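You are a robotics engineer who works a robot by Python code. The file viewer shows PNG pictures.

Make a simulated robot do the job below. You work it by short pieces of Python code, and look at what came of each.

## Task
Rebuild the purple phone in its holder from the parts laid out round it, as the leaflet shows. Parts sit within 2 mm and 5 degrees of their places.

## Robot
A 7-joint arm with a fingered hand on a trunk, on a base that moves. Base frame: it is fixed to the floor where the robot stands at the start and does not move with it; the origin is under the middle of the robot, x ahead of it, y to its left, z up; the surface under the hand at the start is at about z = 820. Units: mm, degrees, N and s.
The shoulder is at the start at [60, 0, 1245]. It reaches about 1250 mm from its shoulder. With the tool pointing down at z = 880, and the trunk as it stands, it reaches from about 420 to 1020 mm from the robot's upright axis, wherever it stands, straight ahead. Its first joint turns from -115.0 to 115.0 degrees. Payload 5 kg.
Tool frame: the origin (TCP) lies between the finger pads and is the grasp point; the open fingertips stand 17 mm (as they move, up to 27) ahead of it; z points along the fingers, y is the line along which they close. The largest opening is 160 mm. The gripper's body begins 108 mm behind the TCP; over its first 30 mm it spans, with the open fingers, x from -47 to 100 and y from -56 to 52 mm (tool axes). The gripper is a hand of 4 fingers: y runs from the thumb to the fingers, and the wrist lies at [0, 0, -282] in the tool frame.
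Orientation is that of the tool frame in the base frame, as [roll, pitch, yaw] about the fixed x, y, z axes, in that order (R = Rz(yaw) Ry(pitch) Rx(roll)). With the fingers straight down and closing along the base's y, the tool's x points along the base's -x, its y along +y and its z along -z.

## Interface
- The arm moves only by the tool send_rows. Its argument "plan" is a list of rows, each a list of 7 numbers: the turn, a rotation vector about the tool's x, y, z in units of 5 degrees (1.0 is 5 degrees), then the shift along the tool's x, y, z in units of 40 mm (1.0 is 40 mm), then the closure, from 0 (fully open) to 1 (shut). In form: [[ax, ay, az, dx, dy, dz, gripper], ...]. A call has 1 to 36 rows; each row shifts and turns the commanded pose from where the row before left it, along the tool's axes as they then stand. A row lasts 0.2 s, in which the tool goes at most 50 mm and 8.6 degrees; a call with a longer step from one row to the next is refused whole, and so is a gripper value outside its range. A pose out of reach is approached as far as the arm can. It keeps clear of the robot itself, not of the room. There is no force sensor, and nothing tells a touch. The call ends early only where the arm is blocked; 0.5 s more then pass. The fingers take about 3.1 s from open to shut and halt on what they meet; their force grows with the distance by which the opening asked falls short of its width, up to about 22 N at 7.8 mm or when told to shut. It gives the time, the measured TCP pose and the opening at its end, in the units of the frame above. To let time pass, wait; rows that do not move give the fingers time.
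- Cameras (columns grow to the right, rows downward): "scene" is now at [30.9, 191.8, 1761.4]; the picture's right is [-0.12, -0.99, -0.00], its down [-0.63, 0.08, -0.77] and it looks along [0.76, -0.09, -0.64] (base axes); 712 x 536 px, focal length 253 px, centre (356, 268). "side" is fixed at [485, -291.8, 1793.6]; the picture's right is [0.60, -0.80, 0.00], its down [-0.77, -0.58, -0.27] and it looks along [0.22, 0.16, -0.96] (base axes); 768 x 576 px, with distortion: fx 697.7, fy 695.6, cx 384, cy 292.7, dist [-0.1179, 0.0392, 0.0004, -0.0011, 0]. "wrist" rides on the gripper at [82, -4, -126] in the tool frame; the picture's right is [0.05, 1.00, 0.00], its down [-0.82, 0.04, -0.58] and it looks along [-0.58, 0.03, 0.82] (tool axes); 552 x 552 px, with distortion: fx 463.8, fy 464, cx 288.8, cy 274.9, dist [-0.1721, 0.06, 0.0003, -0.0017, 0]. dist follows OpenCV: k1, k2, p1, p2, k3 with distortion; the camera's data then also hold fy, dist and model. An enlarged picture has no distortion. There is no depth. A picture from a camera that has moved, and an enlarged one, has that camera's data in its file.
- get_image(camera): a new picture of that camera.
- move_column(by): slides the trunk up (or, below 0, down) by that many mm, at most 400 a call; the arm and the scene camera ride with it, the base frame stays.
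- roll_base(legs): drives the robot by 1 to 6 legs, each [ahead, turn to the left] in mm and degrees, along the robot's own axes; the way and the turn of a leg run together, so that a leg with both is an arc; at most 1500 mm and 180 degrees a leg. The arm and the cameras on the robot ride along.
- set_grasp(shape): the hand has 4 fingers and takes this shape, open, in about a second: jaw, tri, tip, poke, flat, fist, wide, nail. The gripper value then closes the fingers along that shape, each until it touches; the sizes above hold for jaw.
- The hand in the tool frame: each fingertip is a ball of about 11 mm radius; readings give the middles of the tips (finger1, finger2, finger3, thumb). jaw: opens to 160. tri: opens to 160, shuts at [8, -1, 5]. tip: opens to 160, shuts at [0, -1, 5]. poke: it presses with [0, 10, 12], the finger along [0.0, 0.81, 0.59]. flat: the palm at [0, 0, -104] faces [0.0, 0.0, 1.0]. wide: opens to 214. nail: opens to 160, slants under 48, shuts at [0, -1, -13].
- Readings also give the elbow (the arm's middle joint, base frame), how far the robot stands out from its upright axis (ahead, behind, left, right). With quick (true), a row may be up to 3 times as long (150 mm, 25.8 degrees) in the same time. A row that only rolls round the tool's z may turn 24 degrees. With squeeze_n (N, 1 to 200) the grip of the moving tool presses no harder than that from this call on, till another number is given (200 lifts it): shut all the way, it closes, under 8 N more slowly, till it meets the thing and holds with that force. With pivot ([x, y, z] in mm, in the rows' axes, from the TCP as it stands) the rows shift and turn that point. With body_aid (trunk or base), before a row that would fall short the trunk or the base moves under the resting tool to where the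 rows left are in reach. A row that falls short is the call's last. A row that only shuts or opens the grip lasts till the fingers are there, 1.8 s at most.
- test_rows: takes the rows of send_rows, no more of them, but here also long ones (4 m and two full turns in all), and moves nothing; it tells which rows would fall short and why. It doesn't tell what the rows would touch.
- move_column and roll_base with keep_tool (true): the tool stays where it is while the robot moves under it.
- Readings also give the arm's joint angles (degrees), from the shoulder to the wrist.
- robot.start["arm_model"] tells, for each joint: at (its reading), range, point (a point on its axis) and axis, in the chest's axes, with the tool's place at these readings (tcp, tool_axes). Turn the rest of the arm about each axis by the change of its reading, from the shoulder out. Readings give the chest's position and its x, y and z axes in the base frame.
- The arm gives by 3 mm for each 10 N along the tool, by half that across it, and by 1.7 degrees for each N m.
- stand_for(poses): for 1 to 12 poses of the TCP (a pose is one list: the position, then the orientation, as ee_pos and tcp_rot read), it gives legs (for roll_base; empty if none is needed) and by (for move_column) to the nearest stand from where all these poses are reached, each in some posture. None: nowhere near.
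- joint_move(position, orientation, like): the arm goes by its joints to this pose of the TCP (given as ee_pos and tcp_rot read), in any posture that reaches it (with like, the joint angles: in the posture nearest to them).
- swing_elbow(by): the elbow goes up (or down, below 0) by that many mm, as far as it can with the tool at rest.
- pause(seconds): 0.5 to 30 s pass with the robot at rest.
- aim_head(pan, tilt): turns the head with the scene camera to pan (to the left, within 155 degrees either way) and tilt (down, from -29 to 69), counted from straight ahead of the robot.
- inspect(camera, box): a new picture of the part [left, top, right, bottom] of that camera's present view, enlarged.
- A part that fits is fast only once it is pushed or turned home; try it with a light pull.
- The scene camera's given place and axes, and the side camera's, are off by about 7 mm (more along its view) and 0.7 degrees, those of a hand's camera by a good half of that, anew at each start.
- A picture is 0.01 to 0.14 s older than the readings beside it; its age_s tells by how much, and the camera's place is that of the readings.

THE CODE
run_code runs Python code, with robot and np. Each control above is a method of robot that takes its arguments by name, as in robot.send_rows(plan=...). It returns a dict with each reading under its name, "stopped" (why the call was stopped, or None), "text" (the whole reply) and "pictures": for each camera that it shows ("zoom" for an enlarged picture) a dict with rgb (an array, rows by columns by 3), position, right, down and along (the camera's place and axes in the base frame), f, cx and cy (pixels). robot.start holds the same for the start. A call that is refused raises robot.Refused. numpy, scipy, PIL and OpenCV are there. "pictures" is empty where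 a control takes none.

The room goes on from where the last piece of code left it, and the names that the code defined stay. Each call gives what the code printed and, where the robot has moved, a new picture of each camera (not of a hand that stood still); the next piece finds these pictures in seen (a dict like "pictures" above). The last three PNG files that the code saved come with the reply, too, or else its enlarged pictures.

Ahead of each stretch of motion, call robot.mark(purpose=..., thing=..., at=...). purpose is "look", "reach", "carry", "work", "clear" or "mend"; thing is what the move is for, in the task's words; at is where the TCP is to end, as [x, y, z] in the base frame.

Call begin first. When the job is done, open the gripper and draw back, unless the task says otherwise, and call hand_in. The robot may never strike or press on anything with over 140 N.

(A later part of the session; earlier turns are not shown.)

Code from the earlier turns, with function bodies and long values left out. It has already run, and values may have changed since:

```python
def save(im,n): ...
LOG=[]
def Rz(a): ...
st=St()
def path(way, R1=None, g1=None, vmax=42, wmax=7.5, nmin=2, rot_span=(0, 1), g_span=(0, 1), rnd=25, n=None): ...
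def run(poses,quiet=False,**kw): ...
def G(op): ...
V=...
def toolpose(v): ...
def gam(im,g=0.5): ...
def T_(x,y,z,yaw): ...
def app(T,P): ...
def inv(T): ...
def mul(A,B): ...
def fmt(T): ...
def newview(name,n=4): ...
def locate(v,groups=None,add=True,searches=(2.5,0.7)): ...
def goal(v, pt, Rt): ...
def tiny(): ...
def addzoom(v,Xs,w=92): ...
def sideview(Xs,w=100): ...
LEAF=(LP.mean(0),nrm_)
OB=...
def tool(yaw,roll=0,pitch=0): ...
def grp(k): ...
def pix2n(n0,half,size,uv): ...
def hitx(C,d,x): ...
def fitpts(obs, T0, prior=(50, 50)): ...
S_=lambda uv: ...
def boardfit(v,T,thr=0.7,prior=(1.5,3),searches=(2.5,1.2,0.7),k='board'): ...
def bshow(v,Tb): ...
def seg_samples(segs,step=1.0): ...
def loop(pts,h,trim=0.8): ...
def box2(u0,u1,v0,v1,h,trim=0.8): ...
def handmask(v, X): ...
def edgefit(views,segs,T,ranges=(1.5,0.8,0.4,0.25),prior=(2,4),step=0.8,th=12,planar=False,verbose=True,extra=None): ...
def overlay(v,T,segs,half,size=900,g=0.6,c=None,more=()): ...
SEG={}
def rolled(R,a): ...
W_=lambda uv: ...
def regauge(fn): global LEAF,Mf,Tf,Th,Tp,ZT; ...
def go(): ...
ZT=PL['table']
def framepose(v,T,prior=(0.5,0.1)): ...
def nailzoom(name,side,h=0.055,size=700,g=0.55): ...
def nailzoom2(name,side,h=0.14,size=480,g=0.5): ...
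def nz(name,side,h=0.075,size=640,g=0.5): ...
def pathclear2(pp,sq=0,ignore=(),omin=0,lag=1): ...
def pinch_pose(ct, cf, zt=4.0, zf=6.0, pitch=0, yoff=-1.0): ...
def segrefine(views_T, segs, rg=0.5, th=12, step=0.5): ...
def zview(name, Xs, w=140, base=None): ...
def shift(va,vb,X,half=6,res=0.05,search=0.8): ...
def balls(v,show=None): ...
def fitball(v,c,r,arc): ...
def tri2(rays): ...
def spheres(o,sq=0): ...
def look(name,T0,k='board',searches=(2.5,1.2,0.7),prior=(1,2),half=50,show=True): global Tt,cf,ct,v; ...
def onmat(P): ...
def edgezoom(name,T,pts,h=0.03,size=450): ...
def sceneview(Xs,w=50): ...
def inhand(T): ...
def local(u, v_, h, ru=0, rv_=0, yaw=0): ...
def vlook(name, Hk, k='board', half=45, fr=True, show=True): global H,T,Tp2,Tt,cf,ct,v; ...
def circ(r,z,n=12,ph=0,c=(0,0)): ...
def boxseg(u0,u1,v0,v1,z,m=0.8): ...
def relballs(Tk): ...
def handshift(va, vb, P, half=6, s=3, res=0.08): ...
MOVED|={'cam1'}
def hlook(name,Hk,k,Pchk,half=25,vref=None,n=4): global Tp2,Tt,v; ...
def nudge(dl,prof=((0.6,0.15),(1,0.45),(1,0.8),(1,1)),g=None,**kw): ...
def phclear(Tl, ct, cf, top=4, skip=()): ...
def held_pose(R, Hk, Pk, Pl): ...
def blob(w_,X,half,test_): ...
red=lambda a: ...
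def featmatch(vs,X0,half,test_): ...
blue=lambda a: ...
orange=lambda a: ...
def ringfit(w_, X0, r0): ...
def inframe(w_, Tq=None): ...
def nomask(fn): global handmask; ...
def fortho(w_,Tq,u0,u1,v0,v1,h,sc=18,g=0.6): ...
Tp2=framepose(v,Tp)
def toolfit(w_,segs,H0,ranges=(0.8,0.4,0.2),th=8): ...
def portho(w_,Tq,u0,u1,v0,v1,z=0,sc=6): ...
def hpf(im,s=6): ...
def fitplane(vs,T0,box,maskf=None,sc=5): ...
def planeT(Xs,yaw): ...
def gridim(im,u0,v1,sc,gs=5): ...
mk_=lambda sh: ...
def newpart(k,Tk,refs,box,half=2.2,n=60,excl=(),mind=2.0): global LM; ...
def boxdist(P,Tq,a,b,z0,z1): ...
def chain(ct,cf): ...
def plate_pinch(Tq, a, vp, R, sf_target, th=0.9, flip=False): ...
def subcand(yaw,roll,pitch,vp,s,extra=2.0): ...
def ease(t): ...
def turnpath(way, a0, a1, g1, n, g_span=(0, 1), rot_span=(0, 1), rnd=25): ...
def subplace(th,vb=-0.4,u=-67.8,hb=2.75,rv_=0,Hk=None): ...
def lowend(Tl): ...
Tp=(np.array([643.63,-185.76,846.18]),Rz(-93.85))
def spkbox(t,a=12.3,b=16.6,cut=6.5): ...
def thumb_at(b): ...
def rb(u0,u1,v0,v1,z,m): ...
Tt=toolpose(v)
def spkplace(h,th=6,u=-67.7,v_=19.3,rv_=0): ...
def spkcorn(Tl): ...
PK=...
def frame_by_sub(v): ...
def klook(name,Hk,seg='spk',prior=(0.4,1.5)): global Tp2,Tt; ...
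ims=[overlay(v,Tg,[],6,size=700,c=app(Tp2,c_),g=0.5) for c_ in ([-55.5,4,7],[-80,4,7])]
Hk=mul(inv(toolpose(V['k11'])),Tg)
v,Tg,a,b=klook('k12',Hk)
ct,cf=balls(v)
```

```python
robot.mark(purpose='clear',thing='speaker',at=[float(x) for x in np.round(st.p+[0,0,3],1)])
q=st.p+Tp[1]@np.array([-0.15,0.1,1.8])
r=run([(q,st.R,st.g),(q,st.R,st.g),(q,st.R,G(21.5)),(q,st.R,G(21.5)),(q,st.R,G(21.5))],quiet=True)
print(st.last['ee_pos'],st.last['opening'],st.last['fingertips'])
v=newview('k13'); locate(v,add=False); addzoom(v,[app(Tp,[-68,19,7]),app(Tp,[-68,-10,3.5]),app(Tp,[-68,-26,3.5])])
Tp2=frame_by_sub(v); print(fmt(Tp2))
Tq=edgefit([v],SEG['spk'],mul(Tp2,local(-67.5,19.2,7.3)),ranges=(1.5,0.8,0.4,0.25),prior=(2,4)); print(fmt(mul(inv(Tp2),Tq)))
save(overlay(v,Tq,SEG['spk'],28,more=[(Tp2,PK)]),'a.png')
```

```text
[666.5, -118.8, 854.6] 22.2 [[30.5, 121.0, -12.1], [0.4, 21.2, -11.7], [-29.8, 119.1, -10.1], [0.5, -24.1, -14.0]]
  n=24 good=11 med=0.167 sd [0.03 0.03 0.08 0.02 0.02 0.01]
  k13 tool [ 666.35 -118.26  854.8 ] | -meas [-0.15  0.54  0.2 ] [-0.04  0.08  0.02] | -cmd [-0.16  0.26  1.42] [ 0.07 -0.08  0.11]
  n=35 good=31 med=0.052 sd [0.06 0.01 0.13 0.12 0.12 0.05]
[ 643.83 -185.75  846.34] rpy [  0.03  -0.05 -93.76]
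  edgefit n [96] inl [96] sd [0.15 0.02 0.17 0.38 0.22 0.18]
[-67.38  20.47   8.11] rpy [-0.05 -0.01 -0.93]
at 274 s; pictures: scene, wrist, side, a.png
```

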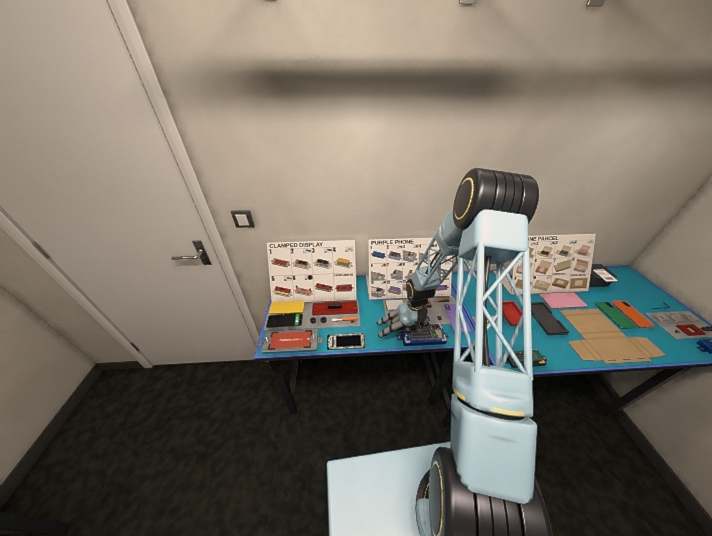

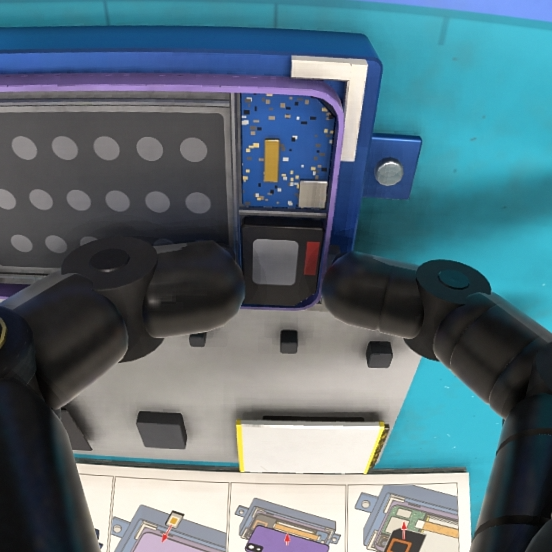

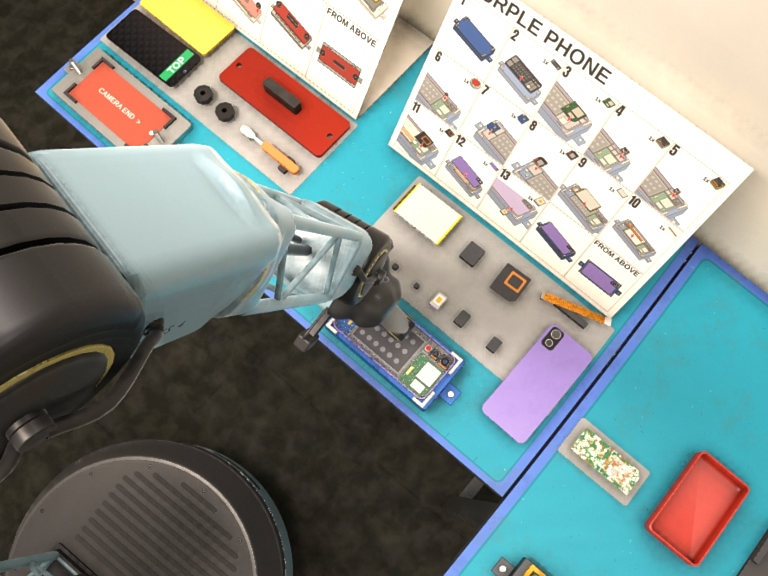

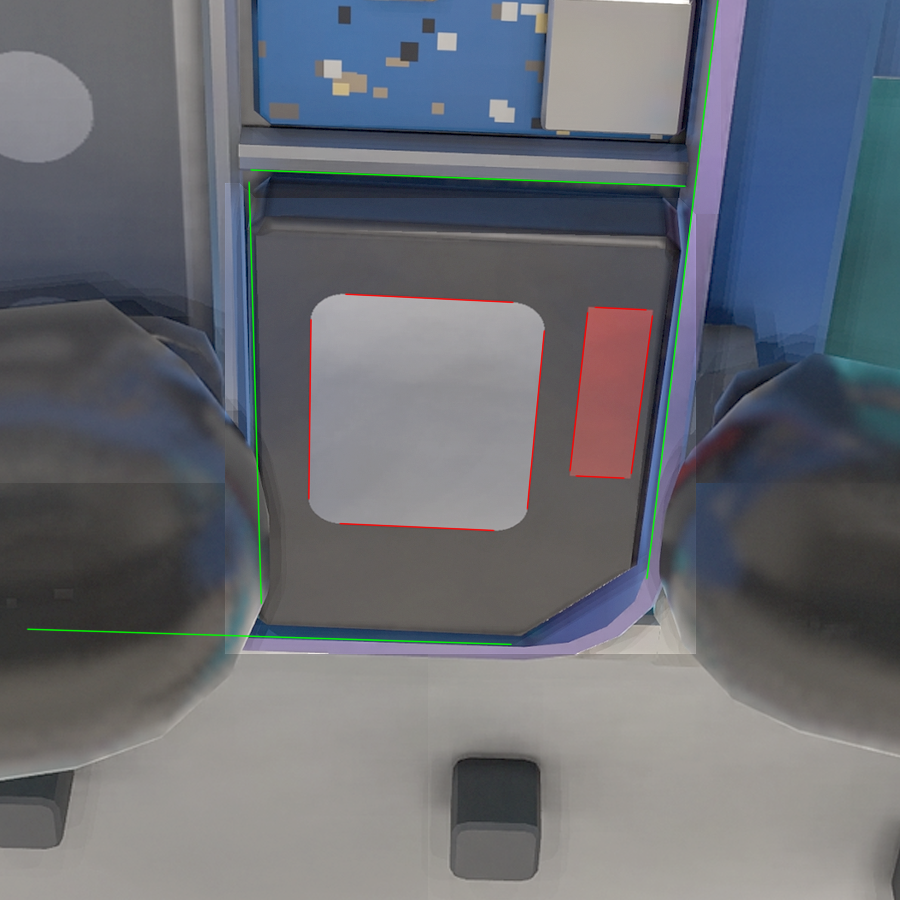

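```python
for n in V:
    w_=V[n]
    if hasattr(w_,'info') and isinstance(w_.info,dict):
        inf=w_.info
        print(n,np.round(toolpose(w_)[0]).tolist(),{k:(np.round(x,1).tolist() if k in('op','opening','g') else '') for k,x in inf.items()} if n in('s1',) else '', end='; ')
print()
print(V['s1'].info.keys())
print(len(LOG), type(LOG[0]), LOG[0] if not isinstance(LOG[0],dict) else LOG[0].keys())
vs=sideview([np.array([830,-90,834.]),np.array([830,-130,834.])],w=90)
Tw0=(np.array([0,0,ZT+14.5]),np.eye(3))
ims=[gridim(gam(portho(w_,Tw0,780,890,-175,-45,0,sc=6),0.8),780,-45,6,10) for w_ in (vs,V['k13'])]
save(np.hstack(ims),'a.png')
```

```text
w0 [460.0, -557.0, 1108.0] ; w1 [610.0, -221.0, 986.0] ; w2 [681.0, 2.0, 891.0] ; w3 [694.0, 2.0, 845.0] ; w4 [694.0, 2.0, 842.0] ; w5 [694.0, 2.0, 843.0] ; w6 [694.0, 2.0, 839.0] ; w7 [694.0, 1.0, 839.0] ; w8 [647.0, -187.0, 879.0] ; w9 [694.0, 1.0, 839.0] ; w10 [694.0, 2.0, 839.0] ; w11 [695.0, -0.0, 844.0] ; n1 [675.0, 0.0, 872.0] ; n2 [675.0, 0.0, 872.0] ; n3 [675.0, 0.0, 872.0] ; n4 [697.0, 0.0, 844.0] ; n5 [697.0, -0.0, 839.0] ; n6 [697.0, -1.0, 836.0] ; n7 [697.0, -1.0, 836.0] ; n8 [697.0, -1.0, 842.0] ; n9 [645.0, -188.0, 870.0] ; n10 [645.0, -189.0, 865.0] ; n11 [645.0, -189.0, 861.0] ; b1 [819.0, -203.0, 843.0] ; b2 [819.0, -203.0, 828.0] ; b3 [819.0, -205.0, 843.0] ; b4 [819.0, -205.0, 843.0] ; b5 [819.0, -200.0, 836.0] ; b6 [820.0, -193.0, 835.0] ; b7 [820.0, -189.0, 848.0] ; b8 [820.0, -189.0, 848.0] ; b9 [832.0, -205.0, 828.0] ; b10 [831.0, -204.0, 827.0] ; b11 [832.0, -204.0, 845.0] ; b12 [832.0, -204.0, 845.0] ; b13 [822.0, -239.0, 857.0] ; b14 [812.0, -227.0, 851.0] ; b15 [812.0, -223.0, 851.0] ; b16 [811.0, -220.0, 851.0] ; b17 [825.0, -193.0, 857.0] ; b18 [825.0, -195.0, 844.0] ; b19 [824.0, -194.0, 851.0]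 ; b20 [829.0, -232.0, 847.0] ; b21 [828.0, -228.0, 844.0] ; b22 [829.0, -224.0, 846.0] ; b23 [834.0, -234.0, 846.0] ; b24 [836.0, -230.0, 847.0] ; b25 [822.0, -203.0, 835.0] ; b26 [822.0, -203.0, 828.0] ; b27 [822.0, -203.0, 828.0] ; b28 [821.0, -203.0, 831.0] ; b29 [628.0, -243.0, 860.0] ; b30 [769.0, -243.0, 850.0] ; b31 [780.0, -232.0, 843.0] ; b32 [780.0, -232.0, 843.0] ; b33 [812.0, -203.0, 864.0] ; b34 [812.0, -203.0, 830.0] ; b35 [812.0, -203.0, 829.0] ; b36 [812.0, -204.0, 828.0] ; b37 [812.0, -203.0, 827.0] ; b38 [813.0, -204.0, 834.0] ; b39 [812.0, -200.0, 828.0] ; b40 [813.0, -199.0, 828.0] ; b41 [813.0, -199.0, 829.0] ; b42 [813.0, -199.0, 836.0] ; b43 [812.0, -199.0, 829.0] ; b44 [812.0, -200.0, 830.0] ; b45 [813.0, -199.0, 840.0] ; b46 [627.0, -241.0, 858.0] ; b47 [628.0, -242.0, 856.0] ; b48 [628.0, -242.0, 854.0] ; b49 [628.0, -243.0, 865.0] ; b50 [630.0, -242.0, 851.0] ; c1 [772.0, -104.0, 841.0] ; c2 [771.0, -105.0, 827.0] ; c3 [771.0, -104.0, 827.0] ; c4 [770.0, -105.0, 843.0] ; c5 [661.0, -258.0, 862.0] ; c6 [662.0, -261.0, 857.0] ; c7 [662.0, -260.0, 857.0] ; c8 [662.0, -260.0, 855.0] ; c9 [662.0, -260.0, 853.0] ; c10 [662.0, -260.0, 855.0] ; d1 [770.0, -304.0, 844.0] ; d2 [769.0, -304.0, 827.0] ; d3 [769.0, -304.0, 827.0] ; d4 [769.0, -304.0, 846.0] ; d5 [662.0, -243.0, 862.0] ; d6 [662.0, -243.0, 857.0] ; d7 [662.0, -243.0, 857.0] ; d8 [662.0, -244.0, 855.0] ; d9 [662.0, -243.0, 873.0] ; m1 [734.0, -161.0, 847.0] ; d10 [662.0, -243.0, 855.0] ; d11 [663.0, -243.0, 855.0] ; d12 [662.0, -243.0, 854.0] ; m2 [733.0, -161.0, 830.0] ; m3 [733.0, -161.0, 829.0] ; m4 [731.0, -161.0, 852.0] ; m5 [663.0, -231.0, 857.0] ; m6 [663.0, -231.0, 854.0] ; m7 [663.0, -230.0, 854.0] ; m8 [664.0, -230.0, 868.0] ; sub_r0 [-7.0, -91.0, -1.0] ; sub_r1 [-78.0, -5.0, 7.0]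 ; sub_r2 [-30.0, 68.0, 28.0] ; s1 [738.0, -238.0, 846.0] {'full': '', 'zs': '', 'cmd': '', 'meas': '', 'tips': '', 'opening': 20.4}; s2 [740.0, -238.0, 831.0] ; s3 [740.0, -238.0, 831.0] ; s4 [740.0, -238.0, 843.0] ; s5 [627.0, -117.0, 865.0] ; s6 [628.0, -116.0, 861.0] ; s7 [628.0, -116.0, 856.0] ; s8 [628.0, -116.0, 856.0] ; k1 [732.0, -256.0, 845.0] ; k2 [731.0, -271.0, 835.0] ; k3 [729.0, -278.0, 835.0] ; k4 [734.0, -294.0, 838.0] ; k5 [730.0, -294.0, 831.0] ; k6 [731.0, -294.0, 832.0] ; k7 [731.0, -293.0, 840.0] ; k8 [666.0, -118.0, 860.0] ; k9 [667.0, -119.0, 858.0] ; k10 [667.0, -118.0, 856.0] ; k11 [666.0, -118.0, 855.0] ; k12 [666.0, -118.0, 855.0] ; k13 [666.0, -118.0, 855.0] ; 
dict_keys(['full', 'zs', 'cmd', 'meas', 'tips', 'opening'])
132 <class 'tuple'> (array([ 610., -220.,  985.]), array([[-1., -0., -0.],
       [-0.,  1.,  0.],
       [-0.,  0., -1.]]), np.float64(0.0), {'stopped': None, 'text': "t: 3.3\nee_pos: [610.0, -220.8, 985.3]\ntcp_rot: [-179.9, -0.1, 180.0]\nopening: 160.1\nshape: jaw\nfingertips: [[30.1, 89.4, 6.3], [-0.2, 90.3, 5.5], [-29.9, 90.3, 5.6], [-0.3, -91.7, 4.1]]\njoint angles: [38.5, 35.4, 20.7, 114.5, -21.6, 33.8, -93.1]\nelbow: [319.8, -191.3, 1630.3]\njoints allow a turn about the tool's z of: [340.0, -110.0]\ntrunk travel left (down, up): [-600.0, 390.0]\nrobot x, y, heading: [-0.7, -1.0, 0.2]\nstands out: [667.0, 310.0, 350.0, 350.0]\nchest position: [0.4, -0.5, 1244.4]\nchest axes: [[1.0, 0.0, 0.0], [0.0, 1.0, 0.0001], [0.0, -0.0001, 1.0]]\nhead pan, tilt: [-6.9, 39.7]", 't': 3.3, 'ee_pos': [610.0, -220.8, 985.3], 'tcp_rot': [-179.9, -0.1, 180.0], 'opening': 160.1, 'shape': 'jaw', 'fingertips': [[30.1, 89.4, 6.3], [-0.2, 90.3, 5.5], [-29.9, 90.3, 5.6], [-0.3, -91.7, 4.1]], 'joint angles': [38.5, 35.4, 20.7, 114.5, -21.6, 33.8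, -93.1], 'elbow': [319.8, -191.3, 1630.3], "joints allow a turn about the tool's z of": [340.0, -110.0], 'trunk travel left (down, up)': [-600.0, 390.0], 'robot x, y, heading': [-0.7, -1.0, 0.2], 'stands out': [667.0, 310.0, 350.0, 350.0], 'chest position': [0.4, -0.5, 1244.4], 'chest axes': [[1.0, 0.0, 0.0], [0.0, 1.0, 0.0001], [0.0, -0.0001, 1.0]], 'head pan, tilt': [-6.9, 39.7]})
at 274 s; pictures: a.png
```

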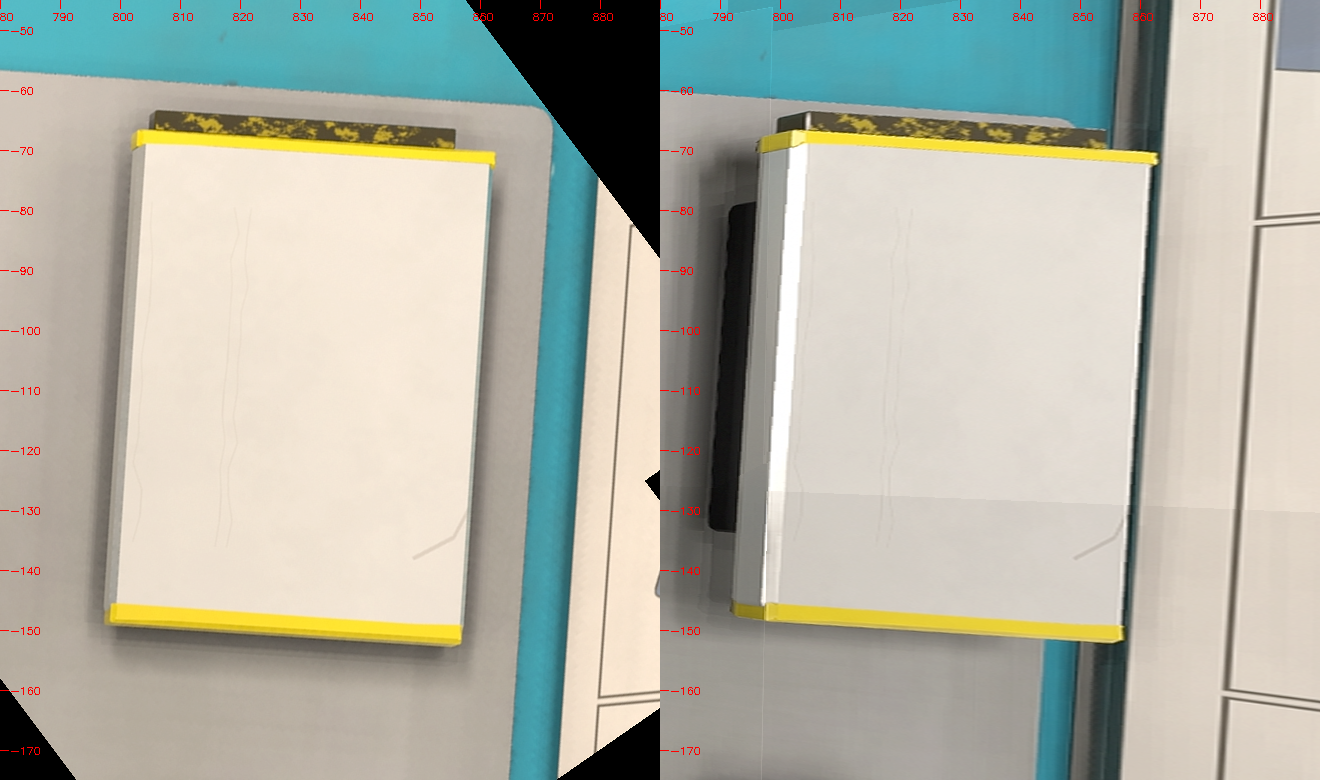

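```python
for p_,R_,g_,r_ in LOG[:40]:
    print(r_['t'],r_['shape'],'cmd',round(160*(1-g_),1),'op',r_['opening'],r_['ee_pos'],r_['tcp_rot'],r_['fingertips'][1],r_['fingertips'][3],r_['fingertips'][0])
for n in ['n1','n2','n3','n4','n5','n6','n7','n8','n11']: print(n,V[n].info['opening'],V[n].info['tips'])
```

```text
3.3 jaw cmd 160.0 op 160.1 [610.0, -220.8, 985.3] [-179.9, -0.1, 180.0] [-0.2, 90.3, 5.5] [-0.3, -91.7, 4.1] [30.1, 89.4, 6.3]
5.8 jaw cmd 110.0 op 112.3 [680.6, 2.8, 891.6] [-179.8, -0.3, 178.8] [0.7, 65.8, 6.4] [0.0, -68.3, 4.2] [30.1, 65.4, 6.2]
7.5 jaw cmd 82.0 op 77.7 [694.8, 1.8, 844.7] [178.5, 0.3, 177.7] [0.0, 48.7, 6.0] [0.5, -51.1, 3.6] [30.2, 49.4, 6.3]
8.2 jaw cmd 82.0 op 81.4 [693.6, 2.0, 842.3] [178.5, 0.3, 177.8] [0.4, 50.9, 6.3] [0.3, -52.9, 4.8] [29.5, 51.1, 6.3]
9.9 jaw cmd 0.0 op 63.9 [694.6, 1.0, 843.4] [178.6, 0.4, 177.8] [-1.1, 42.4, 6.2] [-0.5, -43.4, 4.6] [30.9, 41.9, 6.1]
11.5 jaw cmd 84.0 op 83.4 [694.8, 1.2, 838.5] [178.8, 0.4, 177.6] [0.3, 51.6, 6.5] [0.2, -55.2, 4.4] [30.3, 53.1, 5.8]
13.0 jaw cmd 0.0 op 71.7 [694.3, 0.5, 839.2] [179.2, 0.3, 177.8] [0.1, 41.9, 7.0] [-0.9, -53.0, 4.4] [30.1, 41.8, 6.3]
18.4 jaw cmd 0.0 op 0.1 [646.6, -186.4, 878.6] [179.3, 0.2, 85.9] [-0.2, 10.0, 6.5] [0.1, -8.1, 2.7] [29.5, 4.8, 3.8]
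23.0 jaw cmd 85.0 op 84.9 [693.4, 0.5, 838.0] [179.9, 0.0, 177.6] [-0.1, 53.8, 6.1] [-0.2, -54.9, 4.0] [30.2, 52.3, 6.0]
24.3 jaw cmd 0.0 op 72.9 [693.4, 0.8, 838.1] [179.7, 0.3, 177.6] [0.3, 45.5, 7.0] [0.6, -51.4, 4.9] [29.0, 44.7, 6.1]
25.2 jaw cmd 0.0 op 65.2 [694.9, -0.3, 844.2] [-179.8, 0.1, 177.6] [-0.8, 43.2, 8.2] [-0.8, -46.2, 4.8] [30.3, 43.0, 5.9]
27.6 jaw cmd 84.0 op 84.0 [674.2, 1.0, 873.3] [-179.8, 0.2, 177.6] [-0.3, 51.7, 7.0] [-0.2, -54.7, 4.8] [29.4, 51.4, 6.3]
32.0 nail cmd 38.0 op 38.3 [674.4, 1.0, 873.1] [-179.8, 0.1, 177.6] [0.4, 29.1, -12.3] [-0.2, -31.7, -14.3] [30.4, 125.7, -14.6]
33.5 nail cmd 72.0 op 71.5 [674.4, 1.0, 873.1] [-179.8, 0.1, 177.6] [-0.1, 47.3, 5.8] [-0.5, -48.3, 4.3] [30.4, 125.7, -14.6]
34.8 nail cmd 58.0 op 60.4 [674.4, 1.0, 873.1] [-179.8, 0.1, 177.6] [-0.5, 35.6, -3.1] [0.1, -40.6, -4.2] [29.3, 118.9, -9.3]
36.3 nail cmd 62.0 op 61.5 [698.0, -0.1, 843.7] [-179.8, 0.1, 177.1] [0.2, 40.8, -0.6] [-0.2, -43.1, -3.0] [30.3, 125.1, -15.0]
37.4 nail cmd 58.5 op 57.8 [696.7, 0.9, 838.3] [-179.9, 0.1, 177.1] [-0.2, 40.1, -4.0] [0.5, -41.6, -5.8] [29.8, 124.2, -15.9]
38.3 nail cmd 58.5 op 57.8 [697.7, -0.7, 836.2] [-179.8, 0.1, 177.1] [-0.2, 40.1, -4.0] [0.5, -41.6, -5.8] [29.8, 124.2, -15.9]
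39.0 nail cmd 0.0 op 57.1 [697.8, -0.5, 835.9] [-179.9, 0.1, 177.1] [0.0, 40.8, -2.8] [0.4, -40.7, -7.6] [30.0, 122.4, -13.0]
39.9 nail cmd 0.0 op 57.9 [696.9, -1.3, 841.1] [-179.8, 0.1, 177.1] [0.0, 38.4, -3.6] [-0.5, -40.6, -7.5] [29.7, 101.0, 1.9]
45.2 nail cmd 0.0 op 58.0 [645.5, -189.0, 870.8] [179.9, 0.2, 85.9] [0.0, 38.4, -3.6] [-0.5, -40.6, -7.5] [30.3, 95.8, 4.5]
46.2 nail cmd 0 op 58.0 [644.4, -188.4, 864.3] [179.9, 0.2, 85.9] [0.0, 38.4, -3.6] [-0.5, -40.6, -7.5] [30.3, 95.8, 4.5]
47.0 nail cmd 0 op 58.0 [644.4, -187.8, 861.4] [179.8, 0.2, 85.9] [0.0, 38.4, -3.6] [-0.5, -42.3, -6.4] [30.3, 95.8, 4.5]
48.3 nail cmd 0.0 op 57.4 [644.8, -187.6, 862.0] [179.9, 0.2, 85.9] [-0.5, 39.7, -3.3] [-0.5, -42.3, -6.4] [29.8, 111.3, -4.9]
49.4 nail cmd 63.0 op 61.8 [645.4, -187.8, 863.7] [-179.7, 0.2, 86.0] [0.4, 41.5, -0.4] [0.0, -41.2, -4.3] [29.8, 111.3, -4.9]
54.2 nail cmd 37.5 op 38.8 [818.2, -203.6, 841.9] [178.7, 0.0, -4.2] [0.0, 30.0, -11.7] [-0.1, -31.5, -13.9] [29.5, 124.3, -14.3]
55.3 nail cmd 37.5 op 38.9 [819.7, -202.3, 828.9] [178.9, -0.1, -4.6] [0.0, 30.0, -11.7] [-0.1, -31.5, -13.9] [29.5, 124.3, -14.3]
58.3 nail cmd 0.0 op 24.1 [818.9, -204.5, 843.7] [178.9, -0.1, -4.6] [-0.3, 21.4, -11.7] [-0.3, -24.2, -14.4] [29.6, 120.0, -10.5]
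60.5 nail cmd 0.0 op 0.0 [819.7, -200.9, 835.7] [178.9, -0.1, -4.6] [0.5, 6.6, -11.8] [-0.3, -12.7, -12.5] [30.1, 110.5, -4.0]
61.5 nail cmd 0.0 op 0.0 [819.2, -192.6, 835.2] [176.0, 0.1, -4.5] [0.5, 6.6, -11.8] [-0.3, -12.7, -12.5] [30.7, 111.8, -3.9]
63.0 nail cmd 0.0 op 0.0 [820.4, -190.1, 847.3] [172.0, 0.3, -4.3] [0.5, 6.6, -11.8] [-0.1, -12.9, -14.4] [30.7, 111.8, -3.9]
65.2 nail cmd 38.5 op 38.0 [833.2, -205.8, 827.6] [-179.6, -1.5, -5.9] [0.4, 28.9, -11.8] [0.1, -32.0, -14.0] [29.2, 124.1, -14.0]
66.0 nail cmd 38.5 op 38.0 [832.2, -204.5, 827.0] [-179.5, -1.4, -5.8] [0.4, 28.9, -11.8] [0.1, -32.0, -14.0] [29.2, 124.1, -14.0]
67.5 nail cmd 0.0 op 32.9 [832.8, -205.6, 827.3] [-179.9, -1.4, -5.7] [-0.4, 25.6, -12.3] [0.1, -30.2, -14.8] [30.8, 109.0, -2.9]
68.6 nail cmd 0.0 op 25.8 [831.3, -203.9, 845.6] [-179.5, -1.6, -5.8] [-0.2, 20.7, -13.3] [0.3, -25.1, -15.1] [30.3, 100.1, 2.1]
70.6 nail cmd 0.0 op 0.0 [824.1, -231.4, 862.6] [-179.4, -1.6, -5.8] [-1.0, 6.8, -12.5] [-0.1, -10.9, -13.9] [30.3, 112.5, -4.4]
74.4 tip cmd 46.0 op 48.6 [821.6, -239.9, 856.7] [177.1, -0.1, -13.6] [0.0, 32.5, 6.0] [0.5, -38.2, 3.9] [29.6, 124.2, -15.3]
78.1 tip cmd 46.0 op 44.7 [811.8, -228.7, 851.6] [177.4, -0.2, -13.8] [0.0, 32.5, 6.0] [-0.7, -33.9, 4.4] [30.3, 125.3, -15.6]
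79.5 tip cmd 46.0 op 44.7 [812.1, -222.9, 850.1] [177.2, -0.3, -13.8] [0.0, 32.5, 6.0] [-0.7, -33.9, 4.4] [30.3, 125.3, -15.6]
80.4 tip cmd 46.0 op 43.7 [811.0, -219.0, 851.7] [177.2, -0.2, -13.8] [0.0, 32.5, 6.0] [-0.7, -33.9, 4.4] [30.3, 125.3, -15.6]
n1 38.3 [[ 30.4 125.7 -14.6]
 [  0.4  29.1 -12.3]
 [-29.8 122.7 -13. ]
 [ -0.2 -31.7 -14.3]]
n2 71.5 [[ 30.4 125.7 -14.6]
 [ -0.1  47.3   5.8]
 [-29.8 122.7 -13. ]
 [ -0.5 -48.3   4.3]]
n3 60.4 [[ 29.3 118.9  -9.3]
 [ -0.5  35.6  -3.1]
 [-30.  120.3 -11.6]
 [  0.1 -40.6  -4.2]]
n4 61.5 [[ 30.3 125.1 -15. ]
 [  0.2  40.8  -0.6]
 [-30.4 124.3 -15.6]
 [ -0.2 -43.1  -3. ]]
n5 57.8 [[ 29.8 124.2 -15.9]
 [ -0.2  40.1  -4. ]
 [-29.7 124.7 -15. ]
 [  0.5 -41.6  -5.8]]
n6 57.8 [[ 29.8 124.2 -15.9]
 [ -0.2  40.1  -4. ]
 [-29.7 124.7 -15. ]
 [  0.5 -41.6  -5.8]]
n7 57.1 [[ 30.  122.4 -13. ]
 [  0.   40.8  -2.8]
 [-29.7 122.6 -13.4]
 [  0.4 -40.7  -7.6]]
n8 57.9 [[ 29.7 101.    1.9]
 [  0.   38.4  -3.6]
 [-29.5 100.8   1.4]
 [ -0.5 -40.6  -7.5]]
n11 58.0 [[ 30.3  95.8   4.5]
 [  0.   38.4  -3.6]
 [-29.9  94.3   4.6]
 [ -0.5 -42.3  -6.4]]
at 274 s; pictures: none, as the robot has not moved
```

```python
ims=[]
for n in ['n1','n2','n3','n4','n7','n8']:
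    w_=V[n]; Tt=toolpose(w_)
    ims.append(overlay(w_,(app(Tt,[0,0,-5]),Tt[1]),[],70,size=600,g=0.55))
save(np.vstack([np.hstack(ims[:3]),np.hstack(ims[3:])]),'a.png')
```

```text
at 274 s; pictures: a.png
```

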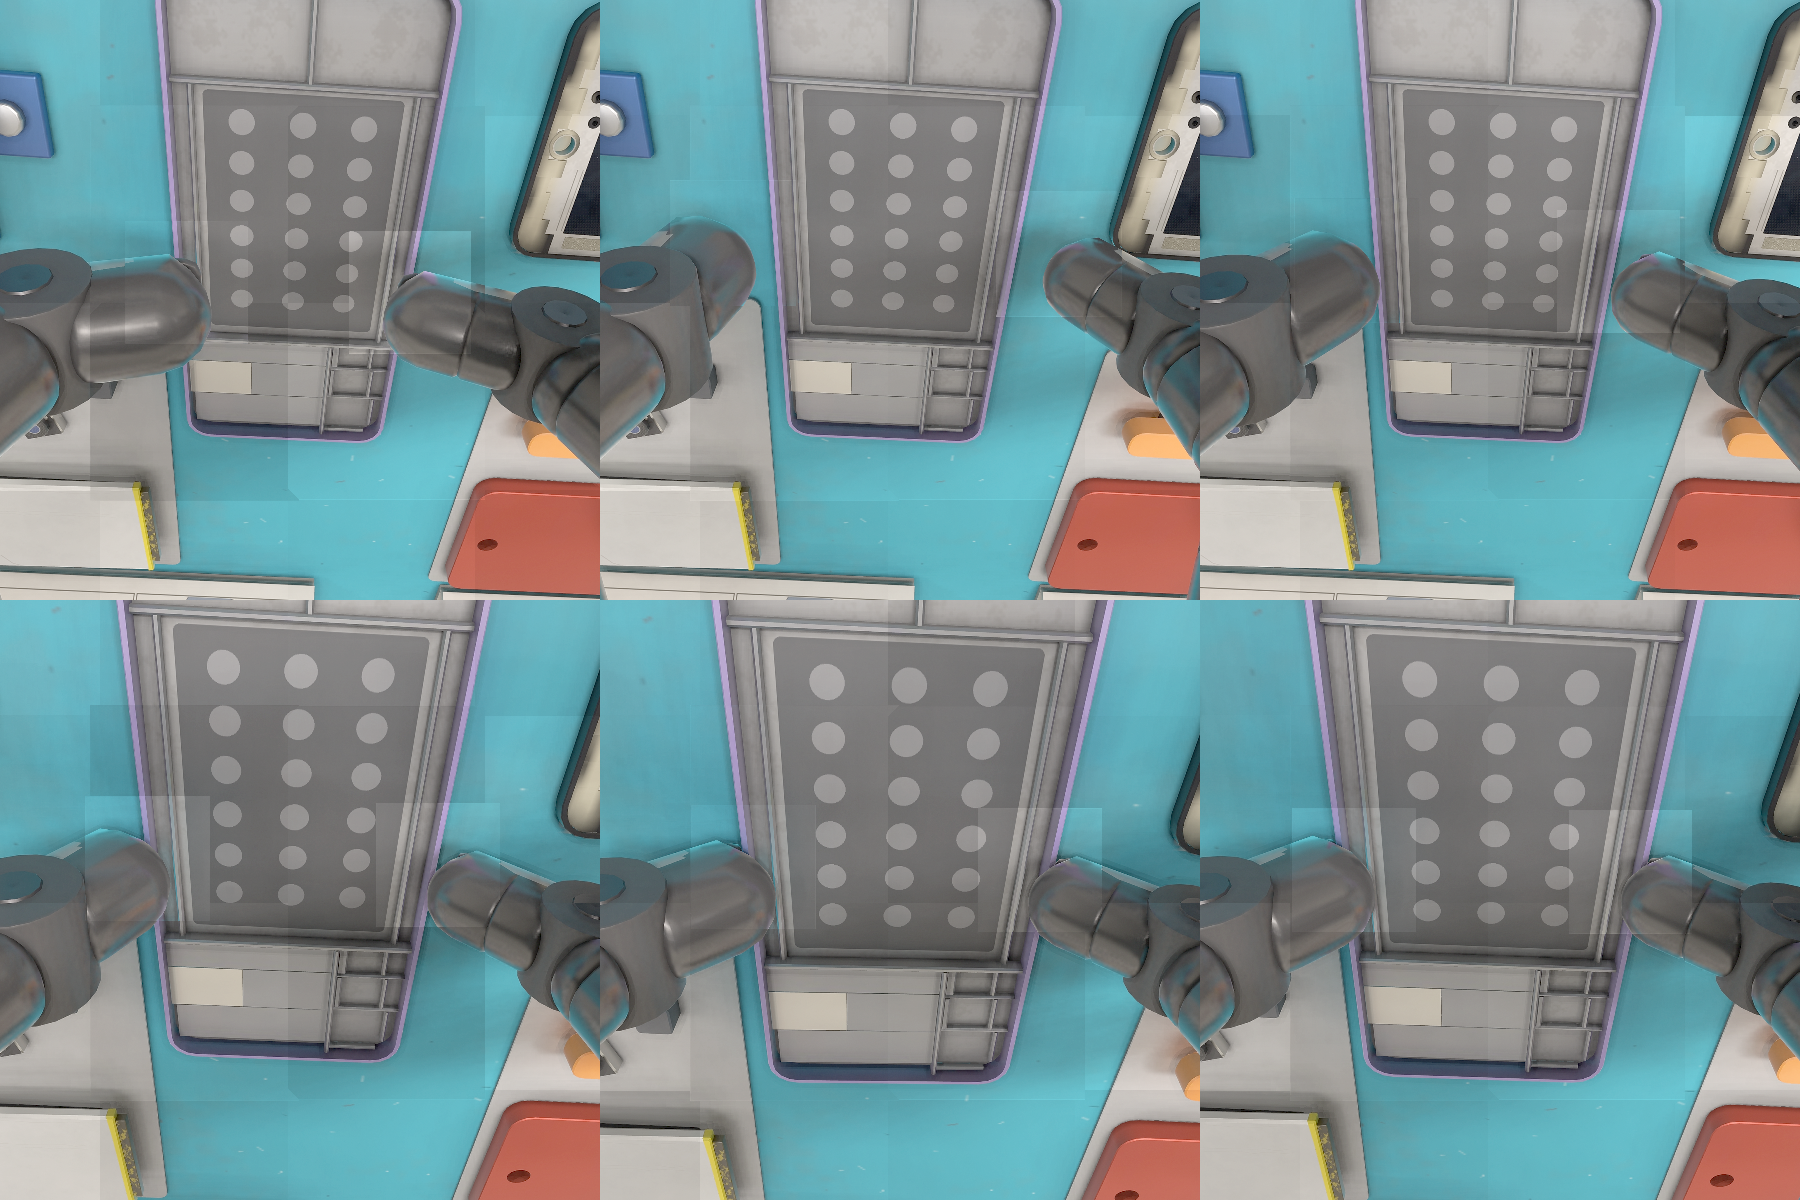

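```python
Tb0=(np.array([829.9,-109.4,ZT+14.7]),Rz(-93.5))
addzoom(V['k13'],[app(Tb0,[a,b,0]) for a in(-30,30) for b in(-15,15)])
ims=[gridim(gam(portho(w_,Tb0,-48,48,-40,36,0,sc=10),0.8),-48,36,10,5) for w_ in (vs,V['k13'])]
save(np.vstack(ims),'a.png')
# the bay from earlier views
locate(V['m8'],add=False)
Tq=framepose(V['m8'],Tp); print(fmt(Tq))
ims=[gridim(gam(portho(w_,T_q,-60,42,-40,40,5.6,sc=10),0.6),-60,40,10,5) for w_,T_q in ((V['k13'],Tp2),(V['m8'],Tq))]
save(np.vstack(ims),'b.png')
```

```text
n=38 good=23 med=0.074 sd [0.04 0.02 0.04 0.01 0.04 0.01]
  m8 tool [ 663.59 -230.32  868.09] | -meas [-1.11  0.78  0.49] [ 0.03 -0.16 -0.02] | -cmd [0.05 0.37 0.5 ] [-0.05  0.02  0.18]
too few 0
[ 643.63 -185.76  846.18] rpy [  0.     0.   -93.85]
at 274 s; pictures: a.png, b.png
```

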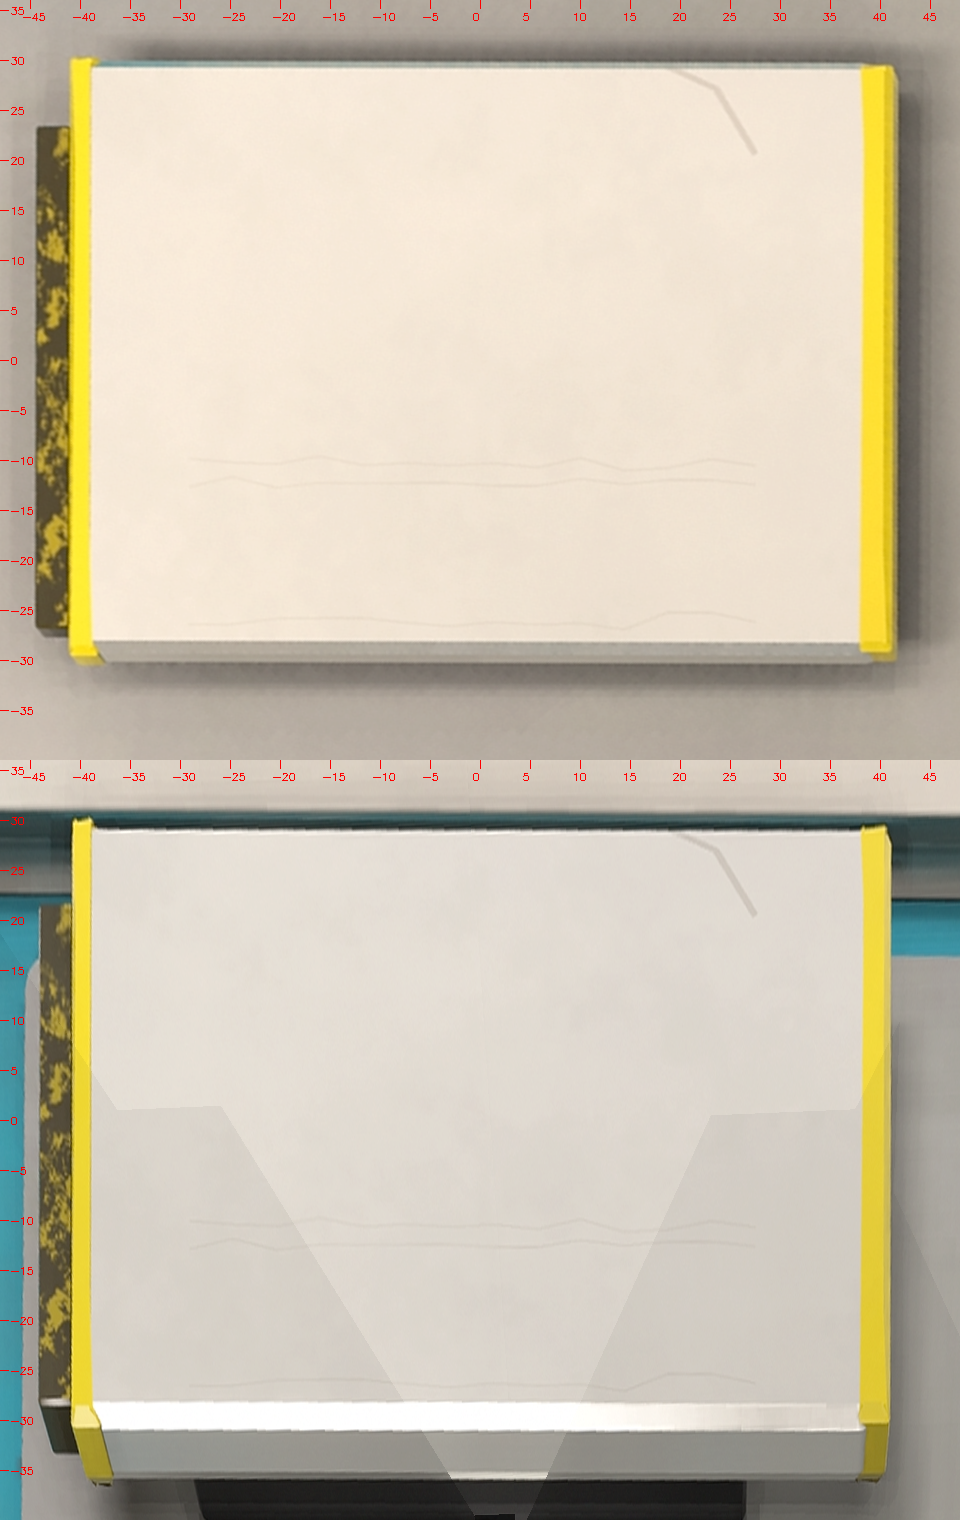

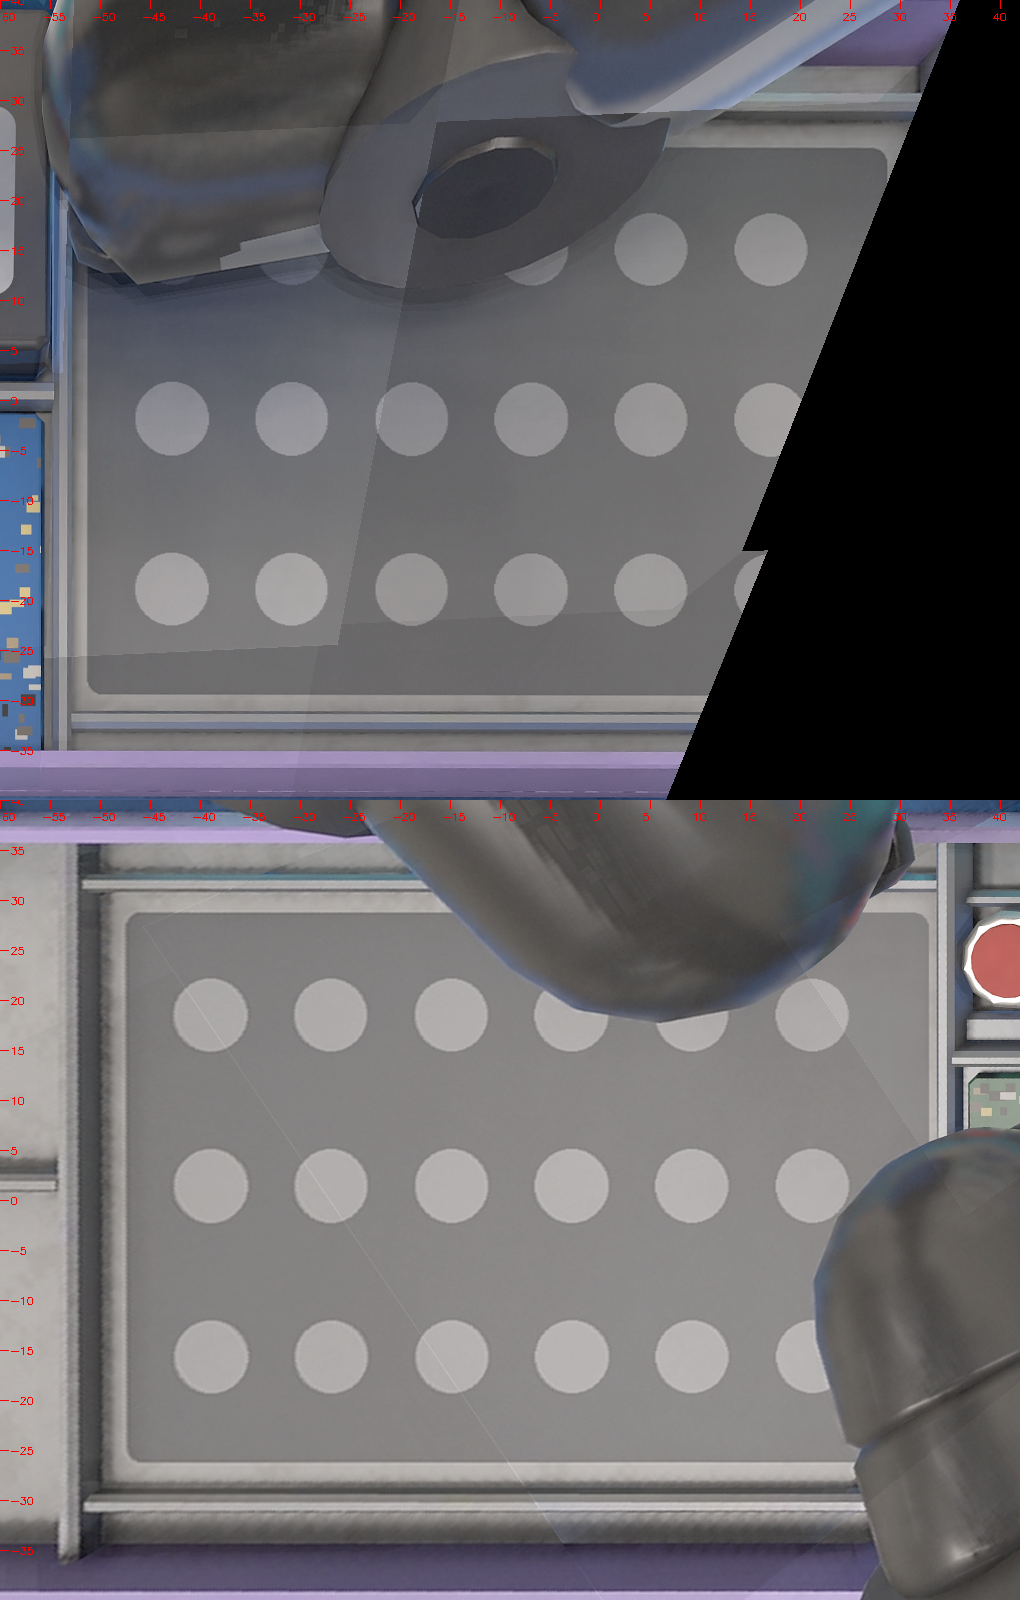

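```python
Tb0=mul(Tb0,T_(0,0.5,0,0)); print(fmt(Tb0))
def sg(a,b): return (np.array(a,float),np.array(b,float))
SEG['batt']=[sg([-38.9,-27,0],[-38.9,27,0]),sg([38.3,-27,0],[38.3,27,0]),sg([-40.9,-27,0],[-40.9,27,0]),sg([-36,-28.65,0],[36,-28.65,0]),sg([-36,28.65,0],[36,28.65,0])]
OB['spk']=OB['stS']; OB['batt']=(Tb0,44,30.3,14.8)
RB=tool(36.6,0.6,0)
pB=Tb0[0]+RB@np.array([0,1.2,0])+[0,0,0.7]   # touch
hov=pB+[0,0,6]
pc,Rc=goal(V['k5'],hov,RB); pc=pc+[0.5,0,-0.5]
p0=st.p.copy()
pp=path([p0+[0,0,20],[pc[0]-25,pc[1],p0[2]+18],pc],Rc,G(46.5),n=15,rot_span=(0.12,0.9),g_span=(0.15,0.7),rnd=18)
pathclear2(pp,sq=0)
print([np.round(q[0],0).tolist() for q in pp])
robot.mark(purpose='reach',thing='battery',at=[float(x) for x in np.round(pB,1)])
print(LEAF)
```

```text
[ 830.4  -109.43  834.99] rpy [  0.    0.  -93.5]
path min [((1.0, 'ttip', 'frame'), 0), ((5.9, 'ttip', 'batt'), 14), ((7.8, 'ttip', 'batt'), 13), ((7.9, 'ttip', 'frame'), 1)] rows 15
[[667.0, -119.0, 856.0], [667.0, -119.0, 863.0], [671.0, -118.0, 871.0], [685.0, -117.0, 873.0], [701.0, -116.0, 873.0], [719.0, -115.0, 873.0], [738.0, -114.0, 872.0], [757.0, -112.0, 872.0], [776.0, -111.0, 872.0], [794.0, -110.0, 871.0], [809.0, -109.0, 865.0], [819.0, -109.0, 856.0], [825.0, -109.0, 848.0], [830.0, -109.0, 842.0], [831.0, -109.0, 840.0]]
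(array([ 945.7337848 , -207.81001722,  949.04438499]), array([-0.86017086,  0.06522362,  0.50581811]))
at 274 s; pictures: none, as the robot has not moved
```

```python
r=run(pp,quiet=True)
print(st.last['ee_pos'],st.last['tcp_rot'],st.last['opening'],st.last['fingertips'],st.last['joint angles'])
MOVED.add('batt') if isinstance(MOVED,set) else MOVED.append('batt')
v=newview('t1'); locate(v); ct,cf=balls(v); Tt=toolpose(v)
Tb1=edgefit([v],SEG['batt'],Tb0,ranges=(1.5,0.8,0.4),planar=True); print(fmt(Tb1))
print('balls in part',np.round(app(inv(Tb1),app(Tt,ct)),2),np.round(app(inv(Tb1),app(Tt,cf)),2))
save(overlay(v,Tb1,SEG['batt'],70),'a.png')
save(gridim(gam(portho(v,Tb1,-48,48,-36,36,0,sc=12),0.8),-48,36,12,5),'b.png')
```

```text
[831.3, -109.1, 841.2] [179.4, -0.3, -143.5] 47.0 [[30.5, 121.0, -12.1], [0.3, 33.2, -11.1], [-30.1, 124.6, -14.9], [-0.3, -35.2, -13.4]] [21.4, 62.9, 21.4, 80.0, -28.2, 43.0, -116.1]
  n=7 good=6 med=0.029 sd [0.1  0.1  0.14 0.07 0.11 0.06]
  t1 tool [ 831.   -109.09  840.17] | -meas [-0.3   0.01 -1.03] [-0.04 -0.11 -0.01] | -cmd [-0.25  0.06 -0.07] [ 0.    0.12 -0.05]
  thumb [  0.   -35.83 -13.8 ] read [ -0.3 -35.2 -13.4] finger [  0.    33.73 -11.17] read [  0.3  33.2 -11.1]
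  edgefit n [274] inl [201] sd [0.02 0.02 2.   4.   4.   0.05]
[ 830.35 -109.43  834.99] rpy [  0.     0.   -93.72]
balls in part [27.04 23.88 18.66] [-26.1  -21.05  16.64]
at 278 s; pictures: scene, wrist, side, a.png, b.png
```

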